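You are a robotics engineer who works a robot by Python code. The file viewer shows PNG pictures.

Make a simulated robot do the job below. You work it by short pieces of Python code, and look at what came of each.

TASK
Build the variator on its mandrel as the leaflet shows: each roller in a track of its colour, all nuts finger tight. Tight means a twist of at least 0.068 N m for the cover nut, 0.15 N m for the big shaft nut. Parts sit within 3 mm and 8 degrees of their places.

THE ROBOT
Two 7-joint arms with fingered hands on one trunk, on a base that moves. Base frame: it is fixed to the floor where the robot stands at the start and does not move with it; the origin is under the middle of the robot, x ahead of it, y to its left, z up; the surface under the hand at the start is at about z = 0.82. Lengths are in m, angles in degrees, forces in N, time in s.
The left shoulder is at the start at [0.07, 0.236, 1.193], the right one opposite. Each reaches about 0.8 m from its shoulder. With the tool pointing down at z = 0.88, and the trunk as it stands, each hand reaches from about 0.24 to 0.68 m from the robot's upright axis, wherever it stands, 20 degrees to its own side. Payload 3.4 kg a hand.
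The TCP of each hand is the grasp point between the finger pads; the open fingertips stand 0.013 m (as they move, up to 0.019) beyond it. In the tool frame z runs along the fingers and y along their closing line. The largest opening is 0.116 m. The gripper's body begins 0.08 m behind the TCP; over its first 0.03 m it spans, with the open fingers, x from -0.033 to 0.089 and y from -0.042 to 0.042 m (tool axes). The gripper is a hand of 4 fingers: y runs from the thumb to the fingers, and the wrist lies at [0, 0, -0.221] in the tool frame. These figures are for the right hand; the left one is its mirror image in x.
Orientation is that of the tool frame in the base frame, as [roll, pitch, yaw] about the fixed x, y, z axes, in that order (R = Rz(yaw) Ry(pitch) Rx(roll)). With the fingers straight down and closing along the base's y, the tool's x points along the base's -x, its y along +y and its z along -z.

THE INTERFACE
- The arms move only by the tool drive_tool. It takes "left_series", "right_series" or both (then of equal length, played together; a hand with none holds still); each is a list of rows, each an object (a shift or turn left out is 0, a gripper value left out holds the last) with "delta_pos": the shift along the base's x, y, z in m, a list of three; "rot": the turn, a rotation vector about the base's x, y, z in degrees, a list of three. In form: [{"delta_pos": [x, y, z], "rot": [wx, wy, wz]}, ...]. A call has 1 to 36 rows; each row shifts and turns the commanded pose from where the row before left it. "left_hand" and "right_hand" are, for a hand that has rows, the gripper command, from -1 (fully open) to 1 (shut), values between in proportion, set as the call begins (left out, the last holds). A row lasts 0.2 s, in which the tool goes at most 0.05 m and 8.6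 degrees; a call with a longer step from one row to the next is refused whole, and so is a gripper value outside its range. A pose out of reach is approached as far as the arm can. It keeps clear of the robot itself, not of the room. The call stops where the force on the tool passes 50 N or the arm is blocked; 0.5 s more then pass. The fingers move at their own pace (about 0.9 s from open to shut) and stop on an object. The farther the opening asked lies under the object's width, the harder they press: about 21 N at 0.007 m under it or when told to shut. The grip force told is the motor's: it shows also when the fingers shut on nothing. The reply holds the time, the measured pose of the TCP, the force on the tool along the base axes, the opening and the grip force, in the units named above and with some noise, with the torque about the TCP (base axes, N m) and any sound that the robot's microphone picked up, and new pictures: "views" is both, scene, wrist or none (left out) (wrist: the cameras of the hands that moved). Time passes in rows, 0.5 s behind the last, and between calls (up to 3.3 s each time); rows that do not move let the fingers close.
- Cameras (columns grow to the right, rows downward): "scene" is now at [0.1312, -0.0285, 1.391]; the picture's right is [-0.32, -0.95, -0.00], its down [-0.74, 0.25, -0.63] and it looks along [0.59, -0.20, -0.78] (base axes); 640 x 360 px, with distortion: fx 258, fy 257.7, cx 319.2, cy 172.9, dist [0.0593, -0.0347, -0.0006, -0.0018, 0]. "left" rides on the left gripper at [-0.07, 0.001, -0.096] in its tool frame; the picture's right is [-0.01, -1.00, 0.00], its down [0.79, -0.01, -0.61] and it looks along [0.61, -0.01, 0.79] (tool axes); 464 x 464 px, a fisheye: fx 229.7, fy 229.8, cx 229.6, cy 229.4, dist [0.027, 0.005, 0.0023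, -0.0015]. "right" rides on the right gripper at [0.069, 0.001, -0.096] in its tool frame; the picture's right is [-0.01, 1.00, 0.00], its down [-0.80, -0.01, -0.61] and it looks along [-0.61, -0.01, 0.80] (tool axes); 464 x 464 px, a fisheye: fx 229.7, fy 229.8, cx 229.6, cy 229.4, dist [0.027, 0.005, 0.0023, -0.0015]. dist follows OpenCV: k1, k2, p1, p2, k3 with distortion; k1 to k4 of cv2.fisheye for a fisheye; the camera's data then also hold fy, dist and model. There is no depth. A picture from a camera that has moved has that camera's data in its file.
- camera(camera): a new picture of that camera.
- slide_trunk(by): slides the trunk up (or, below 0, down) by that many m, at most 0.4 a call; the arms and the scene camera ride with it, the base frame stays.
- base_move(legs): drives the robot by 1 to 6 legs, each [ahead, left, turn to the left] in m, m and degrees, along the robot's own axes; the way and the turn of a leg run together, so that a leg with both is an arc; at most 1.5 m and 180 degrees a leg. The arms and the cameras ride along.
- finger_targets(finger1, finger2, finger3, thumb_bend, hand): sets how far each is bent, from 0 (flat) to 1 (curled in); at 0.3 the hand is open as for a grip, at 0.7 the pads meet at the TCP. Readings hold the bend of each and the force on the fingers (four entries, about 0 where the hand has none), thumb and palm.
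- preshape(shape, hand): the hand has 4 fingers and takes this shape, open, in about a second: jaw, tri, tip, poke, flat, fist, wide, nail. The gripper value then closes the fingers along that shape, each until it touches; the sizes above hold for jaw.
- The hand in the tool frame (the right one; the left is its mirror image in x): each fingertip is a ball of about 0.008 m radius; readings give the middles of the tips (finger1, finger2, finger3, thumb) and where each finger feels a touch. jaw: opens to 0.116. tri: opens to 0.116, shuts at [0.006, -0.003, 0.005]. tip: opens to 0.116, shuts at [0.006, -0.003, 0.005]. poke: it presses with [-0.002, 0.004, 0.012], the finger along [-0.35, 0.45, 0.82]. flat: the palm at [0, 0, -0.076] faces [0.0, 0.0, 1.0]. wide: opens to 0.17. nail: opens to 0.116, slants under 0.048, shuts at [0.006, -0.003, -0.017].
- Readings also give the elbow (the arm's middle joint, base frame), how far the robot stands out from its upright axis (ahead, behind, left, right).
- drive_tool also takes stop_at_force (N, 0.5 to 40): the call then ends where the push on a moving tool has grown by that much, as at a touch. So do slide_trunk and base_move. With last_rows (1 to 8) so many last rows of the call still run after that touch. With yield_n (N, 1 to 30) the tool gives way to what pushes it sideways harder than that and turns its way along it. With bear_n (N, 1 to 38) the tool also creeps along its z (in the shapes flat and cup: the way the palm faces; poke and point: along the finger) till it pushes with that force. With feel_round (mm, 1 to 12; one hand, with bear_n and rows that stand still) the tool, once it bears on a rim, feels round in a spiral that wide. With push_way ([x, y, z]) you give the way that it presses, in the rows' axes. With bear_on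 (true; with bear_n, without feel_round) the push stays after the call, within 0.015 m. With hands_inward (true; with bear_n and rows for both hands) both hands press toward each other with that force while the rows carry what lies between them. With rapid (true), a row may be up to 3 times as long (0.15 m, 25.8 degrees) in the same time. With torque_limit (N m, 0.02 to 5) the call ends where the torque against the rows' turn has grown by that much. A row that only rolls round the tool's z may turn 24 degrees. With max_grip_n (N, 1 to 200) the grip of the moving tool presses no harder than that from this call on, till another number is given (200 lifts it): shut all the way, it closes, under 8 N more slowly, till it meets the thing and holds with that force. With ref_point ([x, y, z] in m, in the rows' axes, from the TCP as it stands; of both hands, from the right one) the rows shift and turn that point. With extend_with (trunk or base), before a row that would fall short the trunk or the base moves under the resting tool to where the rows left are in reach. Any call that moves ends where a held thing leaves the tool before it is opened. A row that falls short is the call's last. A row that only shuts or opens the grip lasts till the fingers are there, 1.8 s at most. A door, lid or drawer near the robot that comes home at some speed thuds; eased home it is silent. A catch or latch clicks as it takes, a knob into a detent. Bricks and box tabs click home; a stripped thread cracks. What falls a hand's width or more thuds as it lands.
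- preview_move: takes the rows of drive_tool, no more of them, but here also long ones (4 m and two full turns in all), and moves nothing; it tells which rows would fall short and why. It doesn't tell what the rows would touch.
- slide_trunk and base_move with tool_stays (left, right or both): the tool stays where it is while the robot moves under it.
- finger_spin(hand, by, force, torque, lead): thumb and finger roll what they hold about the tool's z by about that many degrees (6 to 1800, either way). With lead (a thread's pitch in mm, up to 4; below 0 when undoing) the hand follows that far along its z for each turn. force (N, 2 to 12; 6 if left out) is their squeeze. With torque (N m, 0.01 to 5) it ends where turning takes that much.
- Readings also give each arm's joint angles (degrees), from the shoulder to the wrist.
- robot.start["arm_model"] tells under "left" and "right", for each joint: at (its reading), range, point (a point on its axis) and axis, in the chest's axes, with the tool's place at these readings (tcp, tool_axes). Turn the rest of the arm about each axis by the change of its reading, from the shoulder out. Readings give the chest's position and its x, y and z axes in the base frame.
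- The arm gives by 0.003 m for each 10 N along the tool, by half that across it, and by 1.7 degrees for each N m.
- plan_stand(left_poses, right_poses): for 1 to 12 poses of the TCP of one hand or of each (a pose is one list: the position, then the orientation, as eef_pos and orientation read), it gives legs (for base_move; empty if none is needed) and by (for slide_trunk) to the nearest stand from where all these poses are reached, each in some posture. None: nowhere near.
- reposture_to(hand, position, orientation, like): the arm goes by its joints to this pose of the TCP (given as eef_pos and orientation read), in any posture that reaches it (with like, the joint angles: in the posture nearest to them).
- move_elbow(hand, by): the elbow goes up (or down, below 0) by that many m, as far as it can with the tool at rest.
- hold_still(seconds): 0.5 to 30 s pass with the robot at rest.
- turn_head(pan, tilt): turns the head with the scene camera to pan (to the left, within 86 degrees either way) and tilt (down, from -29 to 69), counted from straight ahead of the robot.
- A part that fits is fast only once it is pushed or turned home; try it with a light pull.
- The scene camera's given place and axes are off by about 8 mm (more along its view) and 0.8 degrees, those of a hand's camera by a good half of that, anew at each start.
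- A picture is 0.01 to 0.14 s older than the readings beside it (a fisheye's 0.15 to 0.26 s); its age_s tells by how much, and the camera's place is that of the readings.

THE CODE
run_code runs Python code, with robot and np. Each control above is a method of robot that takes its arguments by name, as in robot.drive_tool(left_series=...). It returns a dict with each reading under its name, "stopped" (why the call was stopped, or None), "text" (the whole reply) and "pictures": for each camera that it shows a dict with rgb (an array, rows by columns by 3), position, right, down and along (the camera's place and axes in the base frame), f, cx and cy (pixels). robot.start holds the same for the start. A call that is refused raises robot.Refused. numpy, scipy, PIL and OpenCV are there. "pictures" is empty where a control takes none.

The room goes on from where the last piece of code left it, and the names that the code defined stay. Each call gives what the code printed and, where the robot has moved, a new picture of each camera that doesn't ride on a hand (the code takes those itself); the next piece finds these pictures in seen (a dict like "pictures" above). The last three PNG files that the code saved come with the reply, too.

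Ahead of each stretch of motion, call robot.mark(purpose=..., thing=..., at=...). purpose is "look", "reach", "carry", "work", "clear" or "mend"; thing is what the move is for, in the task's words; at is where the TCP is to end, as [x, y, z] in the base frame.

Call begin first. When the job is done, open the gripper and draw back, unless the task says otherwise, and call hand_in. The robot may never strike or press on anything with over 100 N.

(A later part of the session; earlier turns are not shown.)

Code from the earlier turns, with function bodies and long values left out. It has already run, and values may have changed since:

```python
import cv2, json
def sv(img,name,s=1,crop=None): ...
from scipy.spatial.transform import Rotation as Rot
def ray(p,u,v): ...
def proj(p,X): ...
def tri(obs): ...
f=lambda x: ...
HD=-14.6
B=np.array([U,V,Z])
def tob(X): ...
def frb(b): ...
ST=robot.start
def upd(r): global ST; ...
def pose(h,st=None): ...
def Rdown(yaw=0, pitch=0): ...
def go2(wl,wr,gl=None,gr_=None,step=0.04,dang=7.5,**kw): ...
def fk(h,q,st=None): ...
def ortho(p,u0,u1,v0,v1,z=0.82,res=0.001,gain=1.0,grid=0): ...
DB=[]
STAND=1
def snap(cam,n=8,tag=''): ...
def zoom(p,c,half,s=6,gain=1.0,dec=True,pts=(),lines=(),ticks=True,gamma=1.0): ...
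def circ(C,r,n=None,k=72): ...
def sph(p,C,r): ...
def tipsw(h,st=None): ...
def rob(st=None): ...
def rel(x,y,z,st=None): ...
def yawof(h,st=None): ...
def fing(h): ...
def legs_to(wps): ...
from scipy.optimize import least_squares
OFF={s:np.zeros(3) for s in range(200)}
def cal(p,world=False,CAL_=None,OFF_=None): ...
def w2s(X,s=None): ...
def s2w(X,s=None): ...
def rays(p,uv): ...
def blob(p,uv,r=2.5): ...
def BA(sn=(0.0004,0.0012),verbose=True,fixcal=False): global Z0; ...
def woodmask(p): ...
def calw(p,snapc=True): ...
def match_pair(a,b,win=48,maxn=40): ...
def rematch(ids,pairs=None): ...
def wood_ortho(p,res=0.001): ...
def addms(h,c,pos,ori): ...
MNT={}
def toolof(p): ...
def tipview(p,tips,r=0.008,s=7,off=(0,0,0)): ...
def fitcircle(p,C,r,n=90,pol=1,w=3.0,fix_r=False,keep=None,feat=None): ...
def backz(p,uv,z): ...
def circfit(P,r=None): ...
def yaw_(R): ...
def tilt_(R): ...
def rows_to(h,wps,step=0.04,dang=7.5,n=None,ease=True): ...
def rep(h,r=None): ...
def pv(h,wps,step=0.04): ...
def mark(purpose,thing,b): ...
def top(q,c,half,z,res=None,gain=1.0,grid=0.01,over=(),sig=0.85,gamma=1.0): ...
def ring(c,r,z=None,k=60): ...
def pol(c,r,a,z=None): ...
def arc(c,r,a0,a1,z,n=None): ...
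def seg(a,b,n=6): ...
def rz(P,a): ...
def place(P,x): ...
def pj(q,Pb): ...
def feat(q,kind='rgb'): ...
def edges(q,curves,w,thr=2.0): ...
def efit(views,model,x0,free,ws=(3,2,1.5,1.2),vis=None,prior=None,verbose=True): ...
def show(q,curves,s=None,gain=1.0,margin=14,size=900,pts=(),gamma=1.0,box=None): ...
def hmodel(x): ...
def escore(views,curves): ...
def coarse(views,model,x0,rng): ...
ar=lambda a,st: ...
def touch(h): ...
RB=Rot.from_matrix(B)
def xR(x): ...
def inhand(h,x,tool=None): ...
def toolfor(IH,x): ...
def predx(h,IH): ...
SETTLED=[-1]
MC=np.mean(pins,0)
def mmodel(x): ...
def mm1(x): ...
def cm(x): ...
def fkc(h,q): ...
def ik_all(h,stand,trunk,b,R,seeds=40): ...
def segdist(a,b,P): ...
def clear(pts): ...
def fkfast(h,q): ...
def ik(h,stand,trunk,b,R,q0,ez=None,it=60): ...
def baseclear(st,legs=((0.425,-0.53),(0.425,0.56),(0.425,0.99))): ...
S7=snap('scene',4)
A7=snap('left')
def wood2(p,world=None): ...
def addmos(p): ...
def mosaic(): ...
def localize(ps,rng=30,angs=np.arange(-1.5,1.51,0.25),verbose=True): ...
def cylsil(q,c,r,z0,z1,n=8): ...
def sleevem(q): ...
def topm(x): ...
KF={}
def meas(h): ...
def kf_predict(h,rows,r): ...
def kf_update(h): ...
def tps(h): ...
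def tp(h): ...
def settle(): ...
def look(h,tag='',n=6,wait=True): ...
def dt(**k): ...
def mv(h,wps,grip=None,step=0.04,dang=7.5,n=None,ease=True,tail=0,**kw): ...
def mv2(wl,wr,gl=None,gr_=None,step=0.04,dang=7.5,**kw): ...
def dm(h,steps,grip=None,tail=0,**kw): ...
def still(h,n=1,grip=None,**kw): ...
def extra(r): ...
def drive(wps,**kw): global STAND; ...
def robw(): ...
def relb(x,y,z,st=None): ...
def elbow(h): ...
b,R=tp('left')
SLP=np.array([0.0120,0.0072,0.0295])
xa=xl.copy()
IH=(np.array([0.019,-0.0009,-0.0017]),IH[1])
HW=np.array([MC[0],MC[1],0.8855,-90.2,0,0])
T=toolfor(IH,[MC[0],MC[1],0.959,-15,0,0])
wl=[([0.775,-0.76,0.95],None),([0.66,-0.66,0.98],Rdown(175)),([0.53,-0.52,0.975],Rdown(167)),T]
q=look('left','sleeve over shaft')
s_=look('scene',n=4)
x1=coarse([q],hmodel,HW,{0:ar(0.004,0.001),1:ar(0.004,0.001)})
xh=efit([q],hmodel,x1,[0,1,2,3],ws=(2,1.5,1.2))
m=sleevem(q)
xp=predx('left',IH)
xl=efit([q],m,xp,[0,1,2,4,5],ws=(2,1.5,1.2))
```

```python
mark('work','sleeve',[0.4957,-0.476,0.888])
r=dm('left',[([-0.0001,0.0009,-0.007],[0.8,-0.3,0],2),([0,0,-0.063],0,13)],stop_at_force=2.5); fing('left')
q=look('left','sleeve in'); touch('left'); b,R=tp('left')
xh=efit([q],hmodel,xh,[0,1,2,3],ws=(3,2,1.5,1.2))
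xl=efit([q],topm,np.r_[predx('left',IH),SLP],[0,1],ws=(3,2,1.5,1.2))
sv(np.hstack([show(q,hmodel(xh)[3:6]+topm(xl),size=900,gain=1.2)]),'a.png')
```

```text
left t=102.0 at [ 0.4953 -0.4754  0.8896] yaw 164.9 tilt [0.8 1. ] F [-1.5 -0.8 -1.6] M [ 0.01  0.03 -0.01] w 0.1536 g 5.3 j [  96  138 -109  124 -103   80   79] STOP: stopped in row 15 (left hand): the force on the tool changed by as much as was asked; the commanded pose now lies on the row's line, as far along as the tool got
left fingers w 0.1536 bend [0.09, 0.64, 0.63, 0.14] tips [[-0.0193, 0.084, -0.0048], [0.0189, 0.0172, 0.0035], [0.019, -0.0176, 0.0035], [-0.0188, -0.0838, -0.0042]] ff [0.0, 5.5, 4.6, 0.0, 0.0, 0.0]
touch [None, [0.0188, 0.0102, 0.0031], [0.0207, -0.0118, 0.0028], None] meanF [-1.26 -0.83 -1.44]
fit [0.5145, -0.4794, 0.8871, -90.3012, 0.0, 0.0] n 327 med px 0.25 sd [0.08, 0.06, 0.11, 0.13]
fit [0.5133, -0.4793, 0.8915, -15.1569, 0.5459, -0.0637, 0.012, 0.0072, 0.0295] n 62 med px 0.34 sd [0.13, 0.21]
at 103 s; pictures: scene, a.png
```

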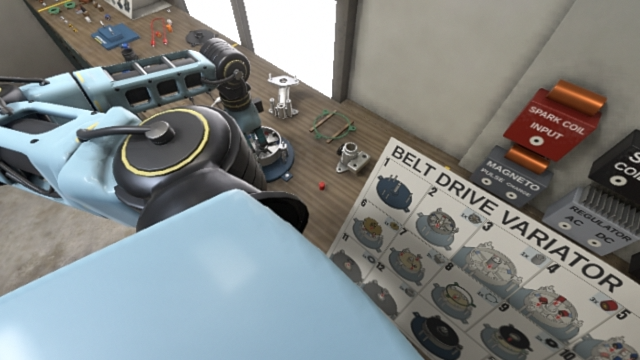

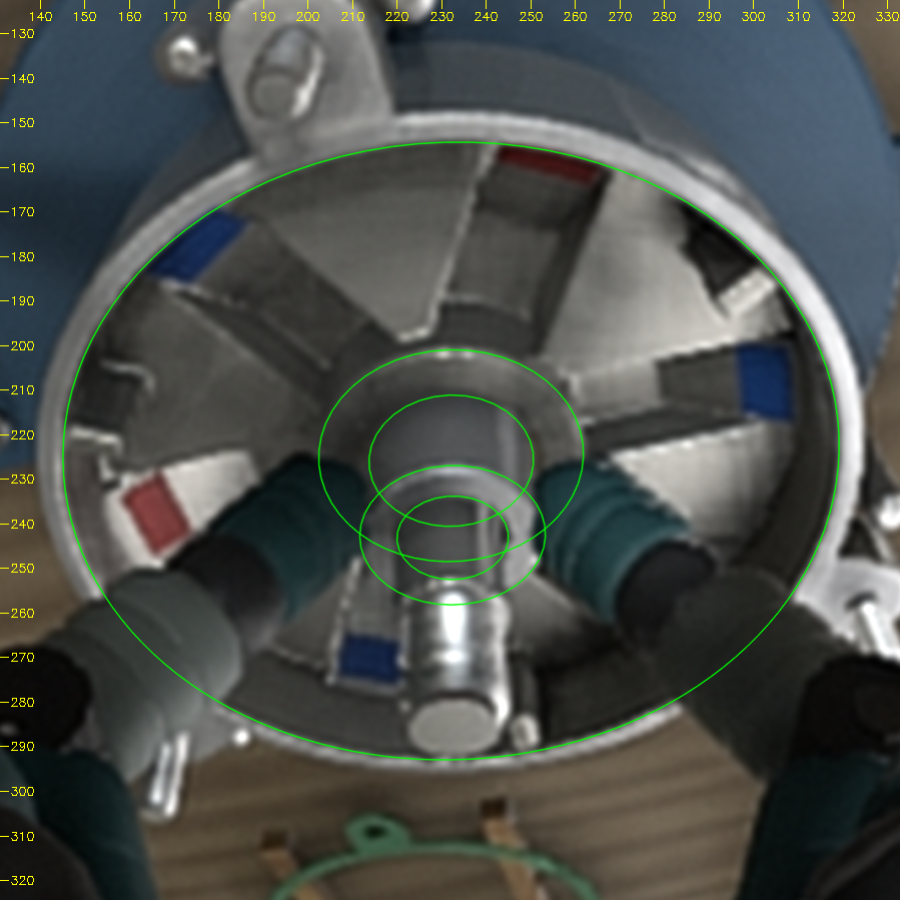

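```python
mark('clear','sleeve',[0.4953,-0.4754,0.94])
r=upd(robot.finger_targets(finger2=0.57,finger3=0.57,hand='left')); fing('left'); extra(r)
q=look('left','sleeve released')
def zfit(q,xh):
    zs=np.arange(-0.016,0.006,0.00025); sc=[escore([q],topm(np.r_[xh[:2],xh[2]+z,0,0,0,SLP])) for z in zs]; return zs[np.argmax(sc)]
xh=efit([q],hmodel,xh,[0,1,2,3],ws=(3,2,1.5,1.2)); z=zfit(q,xh); print('sleeve top rel. rim',z)
sv(show(q,hmodel(xh)[3:5]+topm(np.r_[xh[:2],xh[2]+z,0,0,0,SLP]),size=900,gain=1.2),'a.png')
```

```text
left fingers w 0.1536 bend [0.09, 0.56, 0.56, 0.14] tips [[-0.0193, 0.084, -0.0048], [0.0187, 0.0289, 0.0036], [0.019, -0.0279, 0.0031], [-0.0188, -0.0838, -0.0042]] ff [0.1, 0.0, 0.0, 0.1, 0.0, 0.1]
fit [0.5141, -0.4795, 0.8867, -90.3779, 0.0, 0.0] n 344 med px 0.29 sd [0.08, 0.06, 0.11, 0.13]
sleeve top rel. rim -0.008999999999999994
at 104 s; pictures: scene, a.png
```

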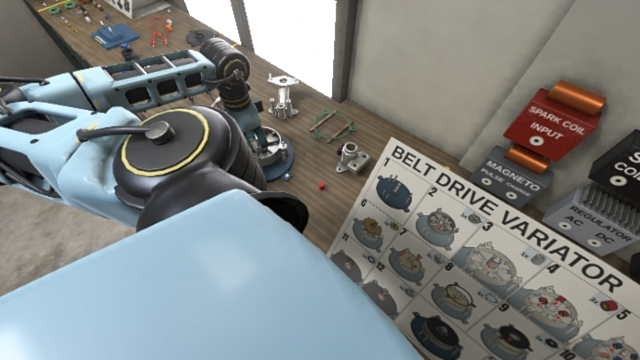

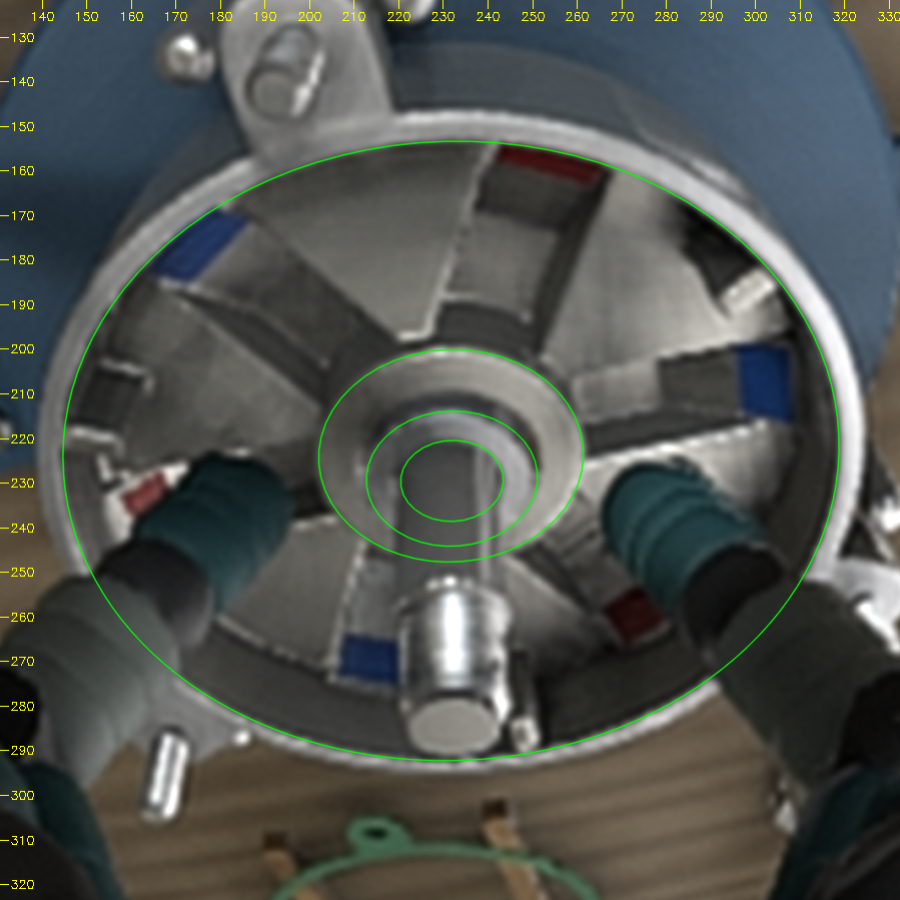

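```python
qh=calw(DB[46]); xh46=efit([qh],hmodel,[0.5118,-0.4816,0.8877,-90.44,0,0],[0,1,2,3],ws=(2,1.5,1.2))
sv(zoom(qh,(232,222),(100,45),9,1.5),'a.png')
qs=calw(DB[52]); qs2=calw(A7)
sv(np.hstack([zoom(qs,proj(qs,frb([0.752,-0.953,0.829]))[0],20,15,1.8),zoom(qs2,proj(qs2,frb([0.752,-0.953,0.829]))[0],14,600/28,1.8),zoom(calw(DB[29]),(75,122),25,12,1.8)]),'b.png')
```

```text
fit [0.5118, -0.4812, 0.8881, -90.082, 0.0, 0.0] n 363 med px 0.29 sd [0.06, 0.07, 0.09, 0.1]
at 104 s; pictures: a.png, b.png
```

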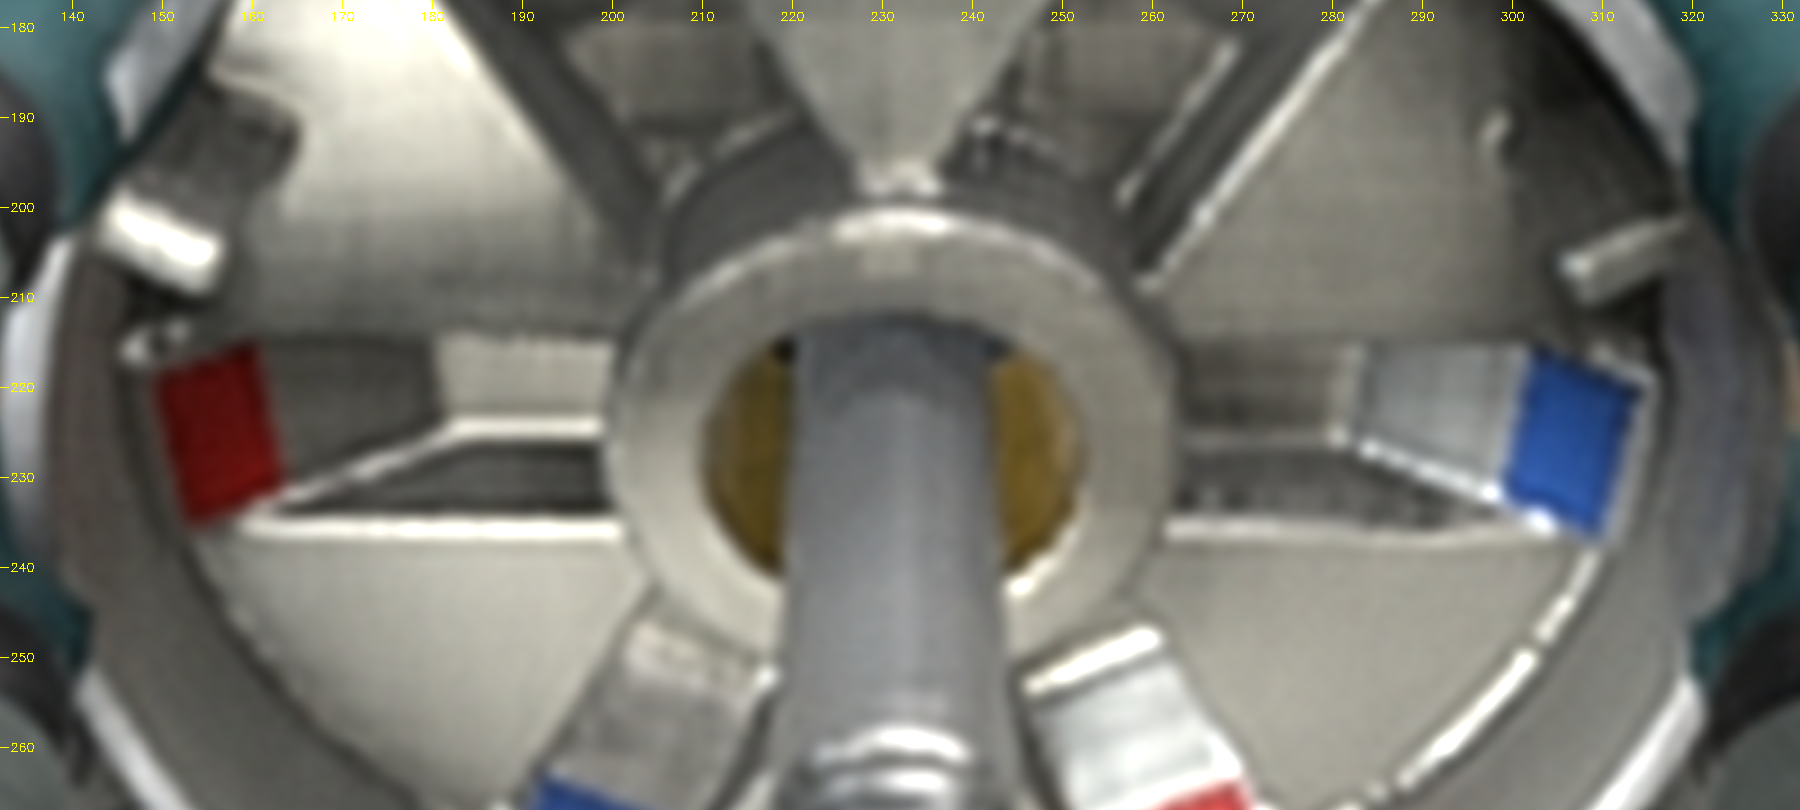

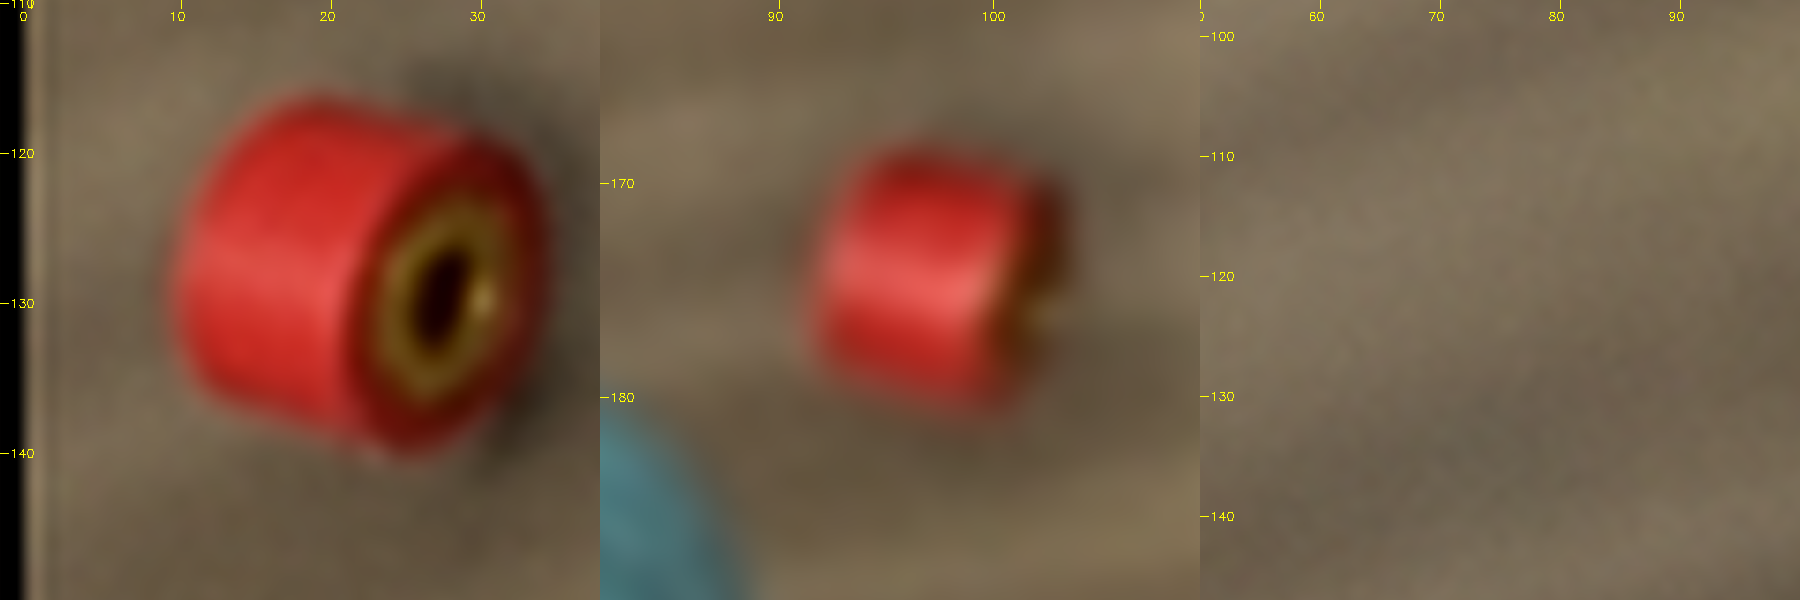

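```python
def toH(q,xh,uv,yplane,ang):
    """intersect a pixel's ray with the plane y=yplane of a frame whose x points along bench angle ang"""
    o=rz(tob(q['position'])-xh[:3],-ang); d=rz(tob(ray(q,*uv)),-ang); return o+d*(yplane-o[1])/d[1]
ang=330-0.1
for w in (0.007,0.0075,0.008):
    print(w,'near',toH(qh,xh46,(280,214.6),w,ang),toH(qh,xh46,(190,214.8),w,ang),'far',toH(qh,xh46,(280,235.3),-w,ang),toH(qh,xh46,(185,235.2),-w,ang))
w=0.0075
for nm,uv in dict(floor_in=(265,225.6),brk=(281,225.5),brkL=(182.5,224.6),mark0=(299,232.3),mark1=(310,237.3),markL0=(163,231.5)).items(): print(nm,toH(qh,xh46,uv,-w,ang))
def rollerm(q):
    def m(x):
        # x: centre, yaw of the axis, tilts; optional radius,length
        r,l=x[6:8] if len(x)>6 else RLP
        o=xR(x).inv().apply(tob(q['position'])-np.array(x[:3])); a=np.arctan2(o[2],o[1]); wv=np.arccos(r/np.hypot(o[1],o[2])); L=[]
        for s in (-1,1): L.append(seg([-l/2+0.001,r*np.cos(a+s*wv),r*np.sin(a+s*wv)],[l/2-0.001,r*np.cos(a+s*wv),r*np.sin(a+s*wv)],8))
        for s in (-1,1):
            t=np.linspace(a-wv+0.15,a+wv-0.15,16); L.append(np.c_[np.full(16,s*l/2),r*np.cos(t),r*np.sin(t)])
        s=np.sign(o[0]); t=np.linspace(a+wv+0.15,a-wv-0.15+2*np.pi,16) if abs(o[0])>l/2+0.01 else np.linspace(a-wv+0.15,a+wv-0.15,16); L.append(np.c_[np.full(16,s*l/2),r*np.cos(t),r*np.sin(t)])
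        return [place(P,x) for P in L]
    return m
def mfit(views,mk,x0,free,ws=(2,1.5,1.2),prior=None,verbose=True):
    """like efit, with a view-dependent model"""
    x=np.array(x0,float); free=list(free); sc=np.array([1.0 if i in(3,4,5) else 0.001 for i in free]); ms=[mk(q) for q in views]
    for w in ws:
        E=[[np.concatenate([t[k] for t in e]) for k in range(4)] for e in (edges(q,m(x),w) for q,m in zip(views,ms))]
        def res(y):
            xx=x.copy(); xx[free]=y; r=[(((pj(q,np.concatenate(m(xx)))-e[1])*e[2]).sum(1)*e[3])[e[0]] for q,m,e in zip(views,ms,E)]
            if prior: r.append(np.array([0.3*(xx[i]-v)/s_ for i,(v,s_) in prior.items()]))
            return np.concatenate(r)
        s=least_squares(res,x[free],x_scale=sc,loss='cauchy',f_scale=0.3); x[free]=s.x
    if verbose:
        try: sd=np.sqrt(np.diag(np.linalg.inv(s.jac.T@s.jac)))*0.6
        except Exception: sd=np.zeros(len(free))
        print('fit',np.round(x,4).tolist(),'n',len(s.fun),'med px %.2f'%np.median(np.abs(s.fun)),'sd',np.round(sd/sc,2).tolist())
    return x
RLP=np.array([0.009,0.014])
x1=coarse([qs],rollerm(qs),[0.753,-0.951,0.8296,70,0,0],{0:ar(0.004,0.001),1:ar(0.004,0.001),3:ar(20,5)})
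xr1=mfit([qs,qs2],rollerm,np.r_[x1,RLP],[0,1,3,6,7])
sv(np.hstack([show(v,rollerm(v)(xr1),size=600,gain=1.6,margin=6) for v in (qs,qs2)]),'a.png')
```

```text
0.007 near [ 0.0294  0.007  -0.0184] [-0.0245  0.007  -0.0179] far [ 0.0308 -0.007  -0.016 ] [-0.0289 -0.007  -0.0158]
0.0075 near [ 0.0292  0.0075 -0.0177] [-0.0243  0.0075 -0.0171] far [ 0.031  -0.0075 -0.0166] [-0.029  -0.0075 -0.0165]
0.008 near [ 0.029   0.008  -0.0169] [-0.0242  0.008  -0.0164] far [ 0.0312 -0.008  -0.0173] [-0.0292 -0.008  -0.0171]
floor_in [ 0.0226 -0.0075 -0.0269]
brk [ 0.0335 -0.0075 -0.0271]
brkL [-0.0326 -0.0075 -0.0278]
mark0 [ 0.0443 -0.0075 -0.0197]
mark1 [ 0.0506 -0.0075 -0.0145]
markL0 [-0.0445 -0.0075 -0.0202]
fit [0.7514, -0.9465, 0.8296, 66.6417, 0.0, 0.0, 0.0085, 0.0138] n 125 med px 0.28 sd [0.23, 0.27, 1.63, 0.13, 0.59]
at 104 s; pictures: a.png
```

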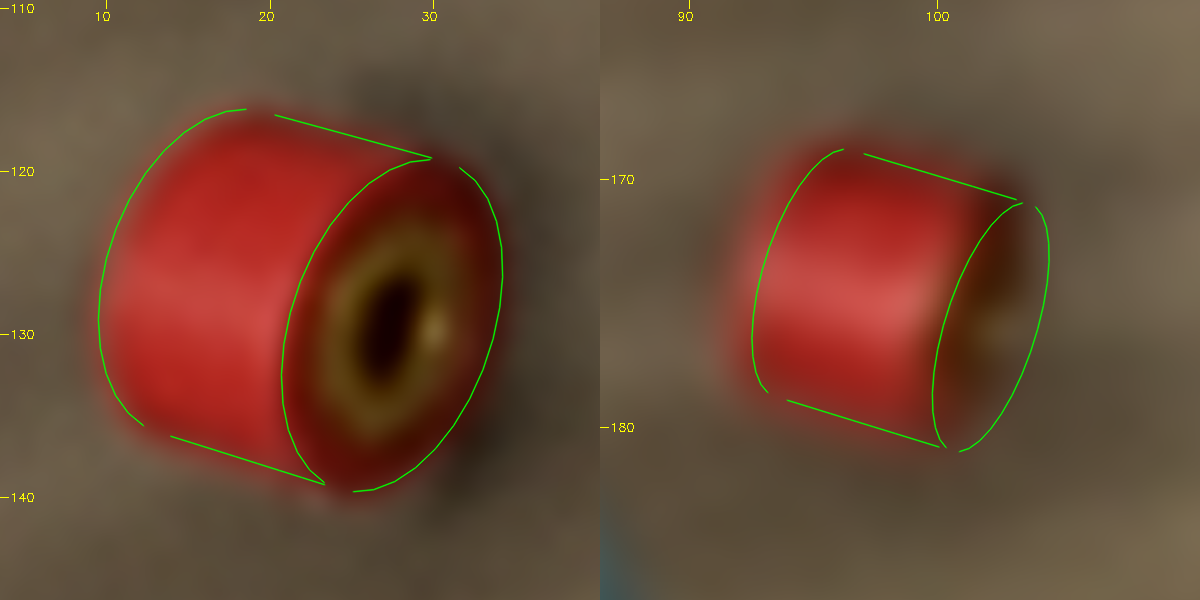

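```python
g22=lambda x:463-((x+0.5)/2.2-0.5)
X,e=tri([(calw(S7),f(645),f(260)),(calw(A7),g22(941),g22(390))]); print('spark coil face',tob(X),e)
RLP=np.array([0.0085,0.0138])
mark('reach','red roller',[0.734,-0.939,0.836])
r=upd(robot.finger_targets(finger1=0.0,thumb_bend=0.0,finger2=0.59,finger3=0.59,hand='left'))
def pinchpose(h,x,psi,dz,far=True):
    """tool pose that puts the pinching pair's tips at x+dz"""
    s=(1 if far else -1); R=Rdown(psi); off=(RB*R).apply([s*0.019*(1 if h=='left' else -1),0,0.0035]); return np.array([x[0],x[1],x[2]+dz])-off,R
G=pinchpose('left',xr1,156.6,0.003); print(G[0])
b,R=tp('left')
wl=[(b+[0,0,0.045],None),([0.56,-0.55,0.975],Rdown(163)),([0.72,-0.70,0.96],Rdown(160)),([0.738,-0.85,0.90],Rdown(157))]
pv('left',wl+[(G[0]+[0,0,0.03],G[1]),G])
r=mv('left',wl); fing('left'); print('elbow',elbow('left'))
def armpts(h):
    C=np.array(ST['chest axes']); pts=fk(h,ST[h+'_joint angles'])[2][[1,3,5]]@C+ST['chest position']; return s2w(pts)@B.T
print(armpts('left'),clear(armpts('left')))
qj,er,mg,pts=ik('left',robw(),ST['chest position'][2],G[0],G[1],ST['left_joint angles']); print(np.round(qj),er,pts,clear(pts))
r=upd(robot.turn_head(pan=10,tilt=45))
```

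```text
spark coil face [ 0.8045 -0.9697  1.0198] [array([-0.0142, -0.0596]), array([ 0.0071, -0.1042])]
[ 0.7339 -0.939   0.8361]
preview left : every row is in reach
left t=109.3 at [ 0.738 -0.85   0.9  ] yaw 157.0 tilt [-0. -0.] F [0.1 0.4 0.2] M [-0.05 -0.02  0.01] w 0.1712 g 0.1 j [ 88  48 -99  91 -92  80 127]
left fingers w 0.1712 bend [0.0, 0.59, 0.59, 0.0] tips [[-0.0189, 0.0939, -0.0129], [0.0189, 0.0233, 0.005], [0.0193, -0.024, 0.0051], [-0.0198, -0.0915, -0.0118]] ff [0.0, 0.1, 0.0, 0.0, 0.1, 0.0]
elbow [ 0.5579 -0.6121  1.1797]
[[ 0.3124 -0.7317  1.1933]
 [ 0.5584 -0.6094  1.18  ]
 [ 0.7352 -0.8512  1.1244]] 0.07600139998824933
[  80.   30. -100.   76.  -94.   73.  130.] 2.0452986892796347e-06 [[ 0.3104 -0.7302  1.1933]
 [ 0.5788 -0.6923  1.1465]
 [ 0.734  -0.939   1.0575]] 0.030429216288388947
at 111 s; pictures: scene
```

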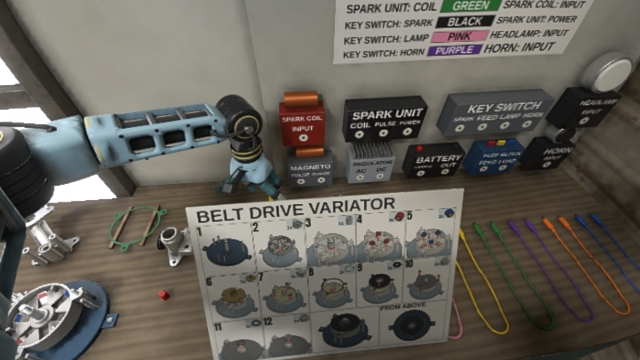

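```python
def pinchpose(h,x,psi,dz,far=True,lean=0):
    """tool pose that puts the pinching pair's tips at x+dz; lean>0 tilts the wrist toward the camera's side"""
    sg=(1 if h=='left' else -1); R=Rdown(psi)*Rot.from_euler('y',sg*lean,degrees=True); off=(RB*R).apply([(1 if far else -1)*0.019*sg,0,0.0035]); return np.array([x[0],x[1],x[2]+dz])-off,R
G=pinchpose('left',xr1,156.6,0.003,lean=5); print(G[0],G[0]+(RB*G[1]).apply([0,0,-0.221]))
for ez in (-0.04,0.0,0.04):
    qj,er,mg,pts=ik('left',robw(),ST['chest position'][2],G[0],G[1],ST['left_joint angles'],ez=ez); print(ez,np.round(qj),pts[1],clear(pts))
r=upd(robot.move_elbow(hand='left',by=0.06)); KF.pop('left',None); print(elbow('left'),r['left_joint angles']); extra(r)
r=mv('left',[(G[0]+[0,0,0.032],G[1])],stop_at_force=5); print(armpts('left'),clear(armpts('left')))
q=look('left','over red 1')
x1=coarse([q],rollerm(q),xr1[:6],{0:ar(0.003,0.001),1:ar(0.003,0.001),3:ar(6,3)})
xr=mfit([q],rollerm,np.r_[x1,RLP],[0,1,3,6,7])
sv(np.hstack([show(q,rollerm(q)(xr),size=700,gain=1.6,margin=8),cv2.resize(q['rgb'][::-1,::-1],(700,700))]),'a.png')
```

```text
[ 0.7337 -0.9389  0.8344] [ 0.716  -0.9312  1.0546]
-0.04 [  82.   33. -104.   82.  -98.   68.  135.] [ 0.5775 -0.6782  1.1533] 0.03062829900512365
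0.0 [  93.   29. -120.   82.  -86.   59.  135.] [ 0.5831 -0.6944  1.1932] 0.0398298961059093
0.04 [ 103.   21. -137.   82.  -72.   48.  133.] [ 0.5825 -0.7232  1.2332] 0.05202158126711781
[ 0.5611 -0.6263  1.2364] [105.8, 43.2, -124.0, 91.5, -78.3, 67.3, 125.6]
left t=116.2 at [ 0.7337 -0.9389  0.8664] yaw 156.6 tilt [ 4.6 -2. ] F [-0.3  0.  -0.2] M [-0.01  0.03  0.  ] w 0.1712 g 0.0 j [ 100   30 -124   86  -82   59  135]
[[ 0.3138 -0.7321  1.1934]
 [ 0.5842 -0.6897  1.2211]
 [ 0.7181 -0.9284  1.0869]] 0.05764261803692934
fit [0.751, -0.9483, 0.8296, 67.4458, 0.0, 0.0, 0.0091, 0.0138] n 64 med px 0.15 sd [0.23, 0.19, 1.62, 0.2, 0.27]
at 117 s; pictures: scene, a.png
```

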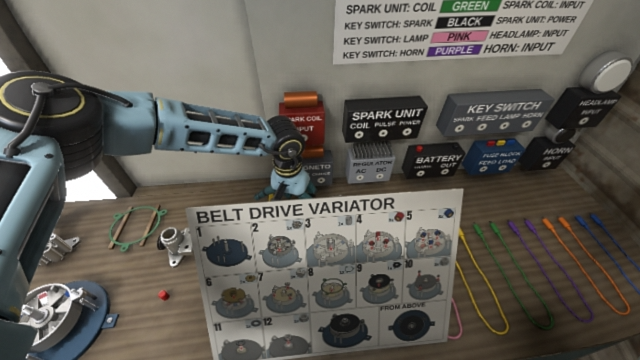

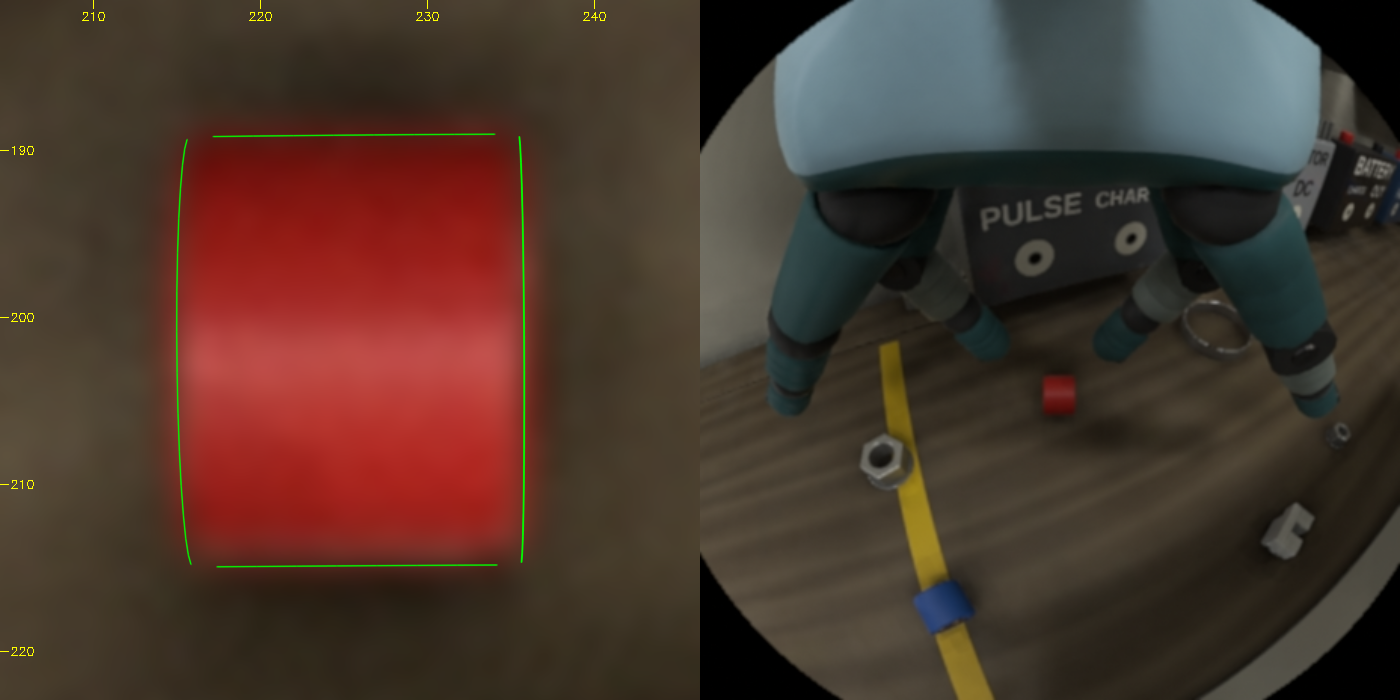

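```python
RLP=np.array([0.009,0.014]); xr[2]=0.8296
G=pinchpose('left',xr,157.2,0.0028,lean=5)
r=mv('left',[G],step=0.012,stop_at_force=4); print(clear(armpts('left')))
r=upd(robot.finger_targets(finger2=0.8,finger3=0.8,hand='left')); fing('left'); touch('left')
mark('carry','red roller',[0.47,-0.456,0.885])
r=dm('left',[([0,0,0.008],0,2),([0,0.004,0.022],0,2)],tail=1); fing('left'); touch('left')
q=look('left','red 1 lifted',wait=False); b,R=tp('left')
x0=np.r_[b+(RB*R).apply([0.019,0,0.006]),yaw_(R)-90,0,0]
x1=coarse([q],rollerm(q),x0,{0:ar(0.003,0.001),1:ar(0.003,0.001),3:ar(6,3)})
xi=mfit([q],rollerm,x1,[0,1,2,3]); print('in tool',inhand('left',xi)[0],xi[3]-(yaw_(R)-90))
sv(np.hstack([show(q,rollerm(q)(xi),size=700,gain=1.6,margin=22),cv2.resize(q['rgb'][::-1,::-1],(700,700))]),'a.png')
```

```text
left t=118.6 at [ 0.7333 -0.9408  0.8342] yaw 157.2 tilt [ 4.6 -1.9] F [-0.2 -0.6  0.6] M [-0.04 -0.01 -0.01] w 0.1712 g 0.0 j [  96   28 -124   84  -84   56  137]
0.044042611936901746
left fingers w 0.1712 bend [0.0, 0.6, 0.75, 0.0] tips [[-0.0189, 0.0939, -0.0129], [0.0189, 0.023, 0.0064], [0.0189, -0.0017, -0.0037], [-0.0198, -0.0915, -0.0118]] ff [0.0, 8.8, 5.3, 0.0, 0.1, 0.1]
touch [None, [0.0176, 0.021, 0.0054], [0.0189, 0.0039, -0.0009], None] meanF [0.19 0.36 1.59]
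left t=121.5 at [ 0.7333 -0.9368  0.8642] yaw 157.2 tilt [ 4.6 -1.9] F [ 0.2 -0.5 -0.2] M [ 0.02 -0.    0.  ] w 0.1712 g 4.6 j [ 100   30 -123   87  -83   59  136]
left fingers w 0.1712 bend [0.0, 0.59, 0.76, 0.0] tips [[-0.0189, 0.0939, -0.0129], [0.0186, 0.0241, 0.0066], [0.0185, -0.0002, -0.0052], [-0.0198, -0.0915, -0.0118]] ff [0.1, 4.3, 4.3, 0.0, 0.0, 0.0]
touch [None, [0.019, 0.021, 0.0002], [0.0188, 0.0057, -0.0023], None] meanF None
fit [0.7603, -0.9488, 0.8556, 57.5038, 0.0, 0.0] n 31 med px 0.23 sd [5.23, 2.64, 5.44, 2.29]
in tool [0.0277 0.0019 0.0111] -9.623310906505267
at 121 s; pictures: scene, a.png
```

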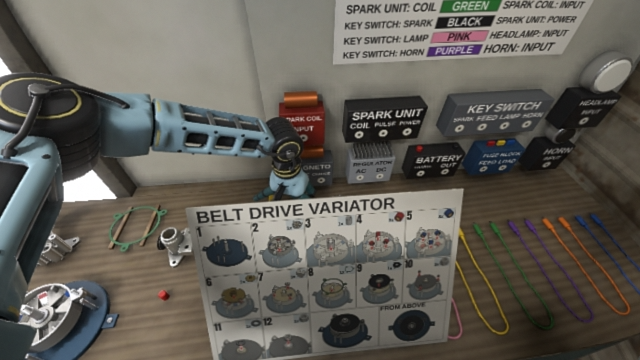

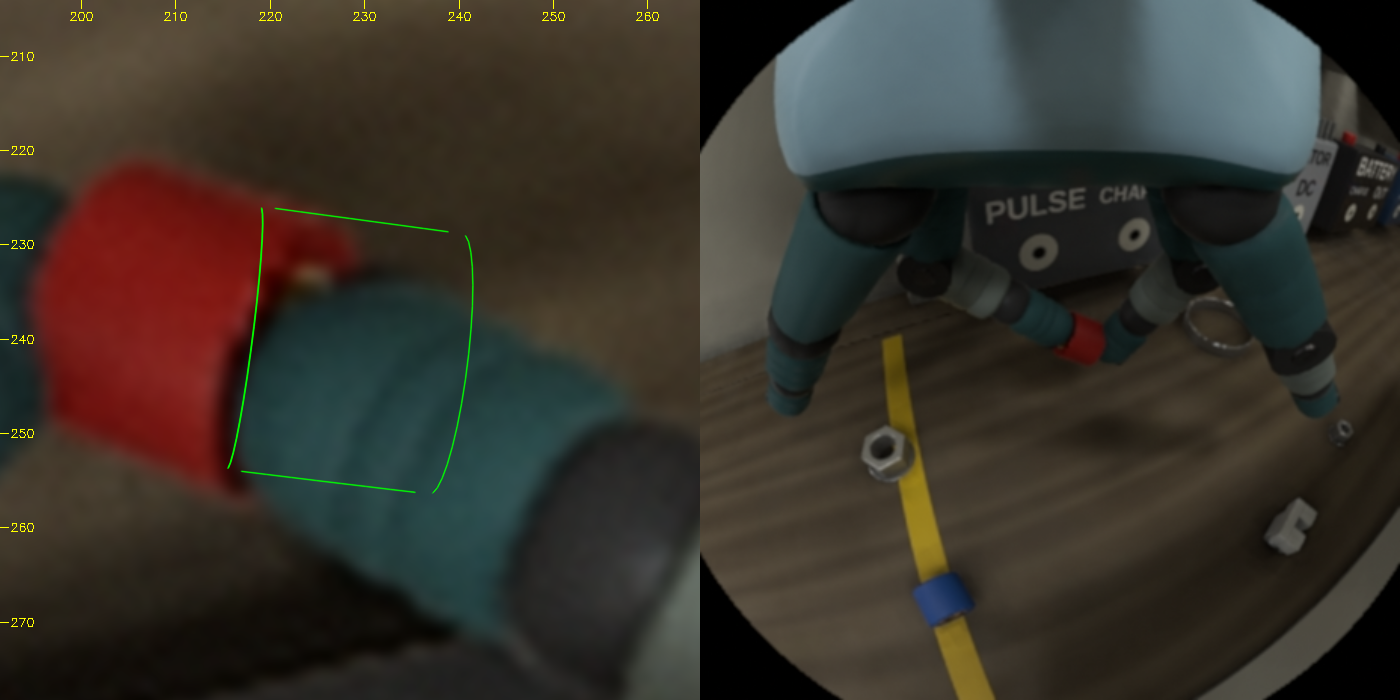

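```python
mark('mend','red roller',[0.7333,-0.9405,0.836])
r=dm('left',[([0,-0.001,-0.020],0,2),([0,0,-0.008],0,2)],stop_at_force=2)
r=upd(robot.finger_targets(finger2=0.7,finger3=0.7,hand='left')); fing('left'); touch('left')
q=look('left','red 1 levelled'); fing('left')
sv(zoom(q,(230,235),45,9,1.6),'a.png')
```

```text
left t=123.3 at [ 0.7347 -0.937   0.8361] yaw 157.1 tilt [ 4.8 -1.9] F [ 0.3  0.1 -1. ] M [0.02 0.01 0.02] w 0.1712 g 4.1 j [  96   29 -124   84  -85   56  137]
left fingers w 0.1712 bend [0.0, 0.63, 0.7, 0.0] tips [[-0.0189, 0.0939, -0.0129], [0.0188, 0.0166, 0.0067], [0.0187, -0.009, 0.0033], [-0.0198, -0.0915, -0.0118]] ff [0.0, 3.4, 3.7, 0.0, 0.0, 0.0]
touch [None, [0.0195, 0.0109, 0.0065], [0.0185, -0.0031, 0.0039], None] meanF [ 0.06 -0.17  0.21]
left fingers w 0.1712 bend [0.0, 0.62, 0.71, 0.0] tips [[-0.0189, 0.0939, -0.0129], [0.0191, 0.0178, 0.0079], [0.0187, -0.0071, 0.0022], [-0.0198, -0.0915, -0.0118]] ff [0.0, 4.4, 4.4, 0.1, 0.0, 0.1]
at 125 s; pictures: scene, a.png
```

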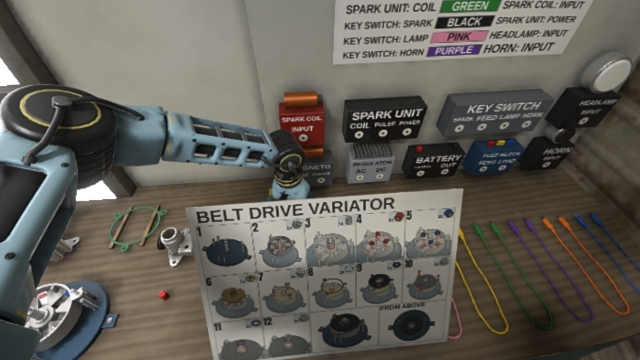

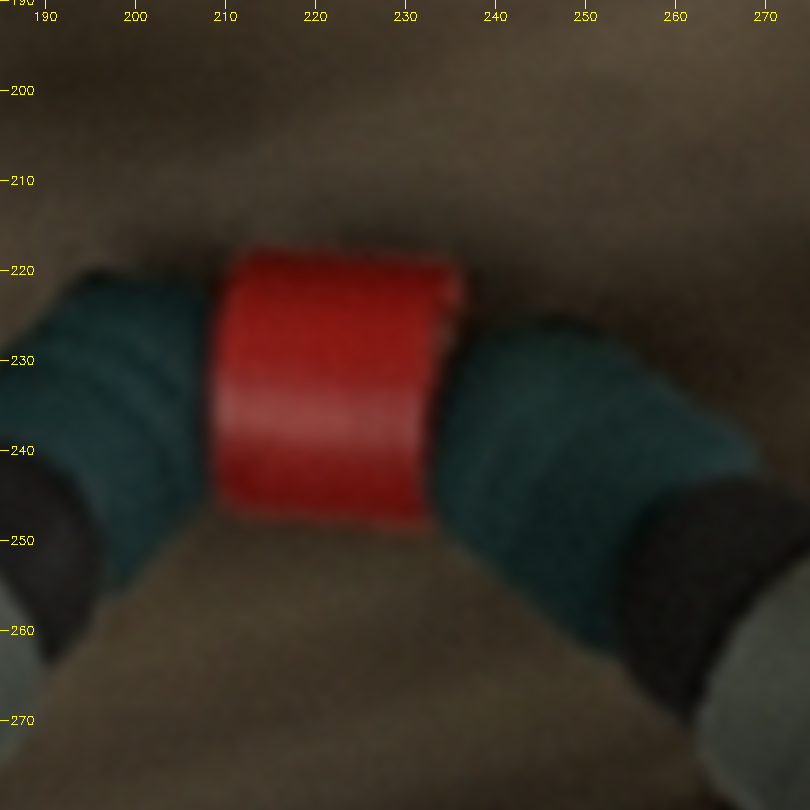

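```python
r=upd(robot.finger_targets(finger2=0.6,finger3=0.6,hand='left')); fing('left')
q=look('left','red 1 down')
x1=coarse([q],rollerm(q),xr[:6],{0:ar(0.008,0.001),1:ar(0.008,0.001),3:ar(9,3)})
xr=mfit([q],rollerm,x1,[0,1,3]); print('in tool',inhand('left',xr)[0])
sv(show(q,rollerm(q)(xr),size=700,gain=1.6,margin=30),'a.png')
```

```text
left fingers w 0.1712 bend [0.0, 0.62, 0.62, 0.0] tips [[-0.0189, 0.0939, -0.0129], [0.0191, 0.0178, 0.0079], [0.0186, -0.0208, 0.0015], [-0.0198, -0.0915, -0.0118]] ff [0.0, 0.6, 0.0, 0.0, 0.0, 0.1]
fit [0.7521, -0.9464, 0.8296, 69.4839, 0.0, 0.0] n 64 med px 0.16 sd [0.24, 0.14, 1.39]
in tool [0.0192 0.0015 0.0086]
at 127 s; pictures: scene, a.png
```

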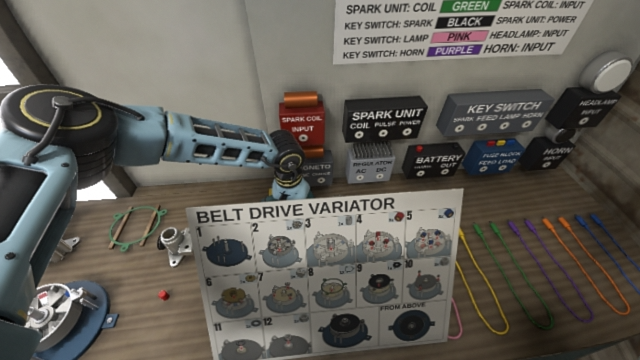

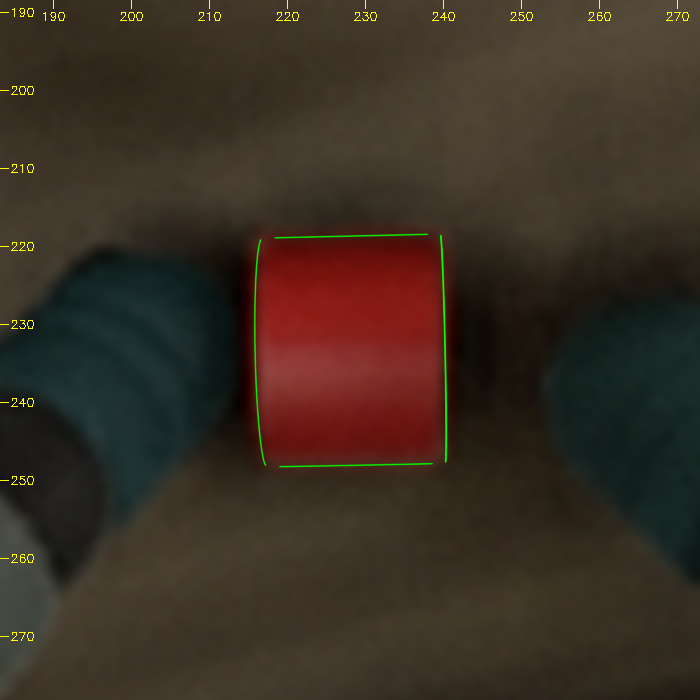

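```python
def pinchpose(h,x,psi,dz,far=True,lean=0,zt=0.006):
    sg=(1 if h=='left' else -1); R=Rdown(psi)*Rot.from_euler('y',sg*lean,degrees=True); off=(RB*R).apply([(1 if far else -1)*0.019*sg,0,zt]); return np.array([x[0],x[1],x[2]+dz])-off,R
G=pinchpose('left',xr,xr[3]+90-0.5,0.0055,lean=5); print(G[0])
r=mv('left',[G]); fing('left')
r=upd(robot.finger_targets(finger2=0.68,finger3=0.68,hand='left')); fing('left'); touch('left')
q=look('left','red 1 pinched'); fing('left')
sv(zoom(q,(230,228),40,9,1.6),'a.png')
```

```text
[ 0.734  -0.9394  0.8394]
left t=128.1 at [ 0.734  -0.9394  0.8394] yaw 159.0 tilt [ 4.7 -1.8] F [-1.2  0.2  0.6] M [ 0.02 -0.03  0.03] w 0.1712 g 0.1 j [  97   28 -124   84  -85   57  139]
left fingers w 0.1712 bend [0.0, 0.59, 0.6, 0.0] tips [[-0.0189, 0.0939, -0.0129], [0.0193, 0.0233, 0.0062], [0.0178, -0.0215, 0.0039], [-0.0198, -0.0915, -0.0118]] ff [0.1, 0.0, 0.0, 0.1, 0.0, 0.1]
left fingers w 0.1712 bend [0.0, 0.66, 0.67, 0.0] tips [[-0.0189, 0.0939, -0.0129], [0.0188, 0.0135, 0.005], [0.019, -0.0131, 0.0053], [-0.0198, -0.0915, -0.0118]] ff [0.0, 6.1, 6.2, 0.1, 0.0, 0.0]
touch [None, [0.0192, 0.0076, 0.0055], [0.018, -0.0076, 0.0044], None] meanF [-0.06  0.26  0.14]
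left fingers w 0.1712 bend [0.0, 0.67, 0.67, 0.0] tips [[-0.0189, 0.0939, -0.0129], [0.0188, 0.0135, 0.005], [0.019, -0.0131, 0.0053], [-0.0198, -0.0915, -0.0118]] ff [0.0, 6.6, 6.8, 0.0, 0.0, 0.0]
at 130 s; pictures: scene, a.png
```

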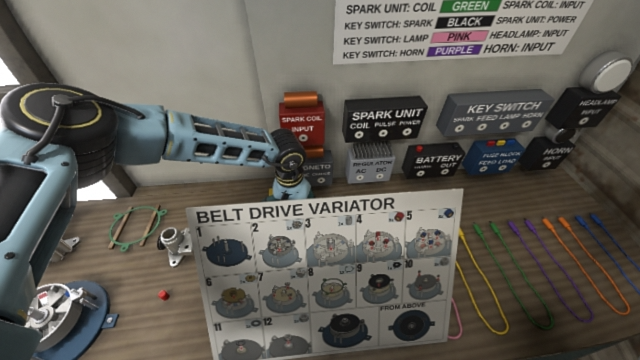

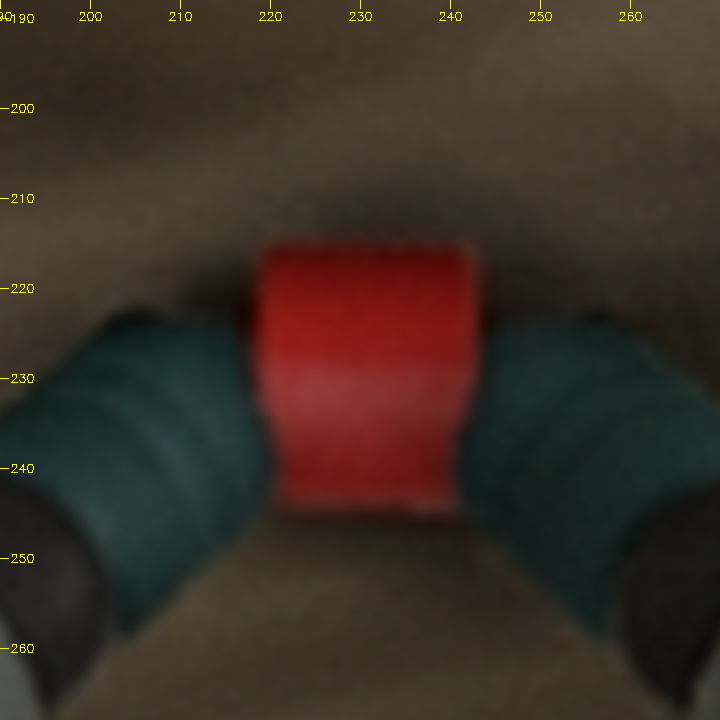

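```python
def roller_inhand(h,q):
    b,R=tp(h); sg=(1 if h=='left' else -1); x0=np.r_[b+(RB*R).apply([0.019*sg,0,0.0115]),yaw_(R)-90,0,0]
    m=rollerm(q); x1=coarse([q],m,x0,{0:ar(0.003,0.001),1:ar(0.003,0.001),3:ar(6,3)})
    def mm(q_):
        def f_(x):
            # keep the centre on the pinch plane x=0.019 of the tool
            return rollerm(q_)(x)
        return f_
    xi=mfit([q],rollerm,x1,[0,1,3],ws=(1.5,1.2),verbose=False)
    # slide along the camera ray on to the known radius (size fixes depth poorly): use the pinch plane
    o=tob(q['position']); a=(RB*R).inv().apply(o-b); c=(RB*R).inv().apply(xi[:3]-b); c2=a+(c-a)*(0.019*sg-a[0])/(c[0]-a[0])
    xi[:3]=b+(RB*R).apply(c2); print('roller in tool',c2,'skew %.1f'%(((xi[3]-yaw_(R)+90)+90)%180-90)); return xi
xi=roller_inhand('left',q); IH=(inhand('left',xi)[0],(RB*Rdown(90)).inv()*Rot.from_euler('z',((xi[3]-yawof('left')+90)+90)%180-90+0*1,degrees=True))
IHp=inhand('left',xi)[0]
def rollpose(IHp,xh,a,dz,r=0.030,psi=None):
    a=a+(xh[3]+90+60)%120-60; R=Rdown(a if psi is None else psi); return pol(xh,r,a,xh[2]+dz)-(RB*R).apply(IHp),R
T=rollpose(IHp,HW,150,0.016); print(T[0])
mark('carry','red roller',rollpose(IHp,HW,150,-0.014)[0])
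b,R=tp('left')
wl=[(b+[0,0.002,0.03],None),([0.735,-0.85,0.905],Rdown(157)),([0.71,-0.70,0.96],Rdown(155)),([0.53,-0.53,0.975],Rdown(152)),(T[0]+[0,0,0.03],T[1]),T]
pv('left',wl)
r=mv('left',wl); fing('left'); print(elbow('left'))
q=look('left','red 1 over track')
def hfit(q,x0=None,rng=0.004,free=(0,1,2,3)):
    x0=HW if x0 is None else x0
    x1=coarse([q],hmodel,x0,{0:ar(rng,0.001),1:ar(rng,0.001)}) if rng else x0
    return efit([q],hmodel,x1,list(free),ws=(2,1.5,1.2))
xh=hfit(q); xi=roller_inhand('left',q)
def trackm(xh,a):
    a=a+(xh[3]+90+60)%120-60; return [rz(seg((0.021,s*0.0078,-0.017),(0.046,s*0.0078,-0.017),10),a)+xh[:3] for s in (-1,1)]
print('roller in track frame',rz(xi[:3]-xh[:3],-150-(xh[3]+90)),'axis',xi[3]-60-(xh[3]+90))
sv(show(q,hmodel(xh)[3:6]+trackm(xh,150)+rollerm(q)(xi),size=900,gain=1.2),'a.png')
```

```text
roller in tool [ 0.019  -0.0002  0.0117] skew 0.8
[ 0.4718 -0.4565  0.9132]
preview left : every row is in reach
left t=134.9 at [ 0.4718 -0.4565  0.9132] yaw 149.8 tilt [-0. -0.] F [-0.3  0.1  0.5] M [0.04 0.01 0.01] w 0.1712 g 6.9 j [  98  143 -103  124 -100   87   57]
left fingers w 0.1712 bend [0.0, 0.67, 0.67, 0.0] tips [[-0.0189, 0.0939, -0.0129], [0.0188, 0.0135, 0.005], [0.0187, -0.0119, 0.0045], [-0.0198, -0.0915, -0.0118]] ff [0.1, 6.4, 6.5, 0.0, 0.0, 0.0]
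[ 0.1704 -0.5025  1.1591]
fit [0.5153, -0.4799, 0.8865, -90.0076, 0.0, 0.0] n 317 med px 0.16 sd [0.11, 0.09, 0.16, 0.14]
roller in tool [ 0.019  -0.0001  0.0115] skew -1.2
roller in track frame [0.03   0.0024 0.0157] axis -1.3083770920257578
at 135 s; pictures: scene, a.png
```

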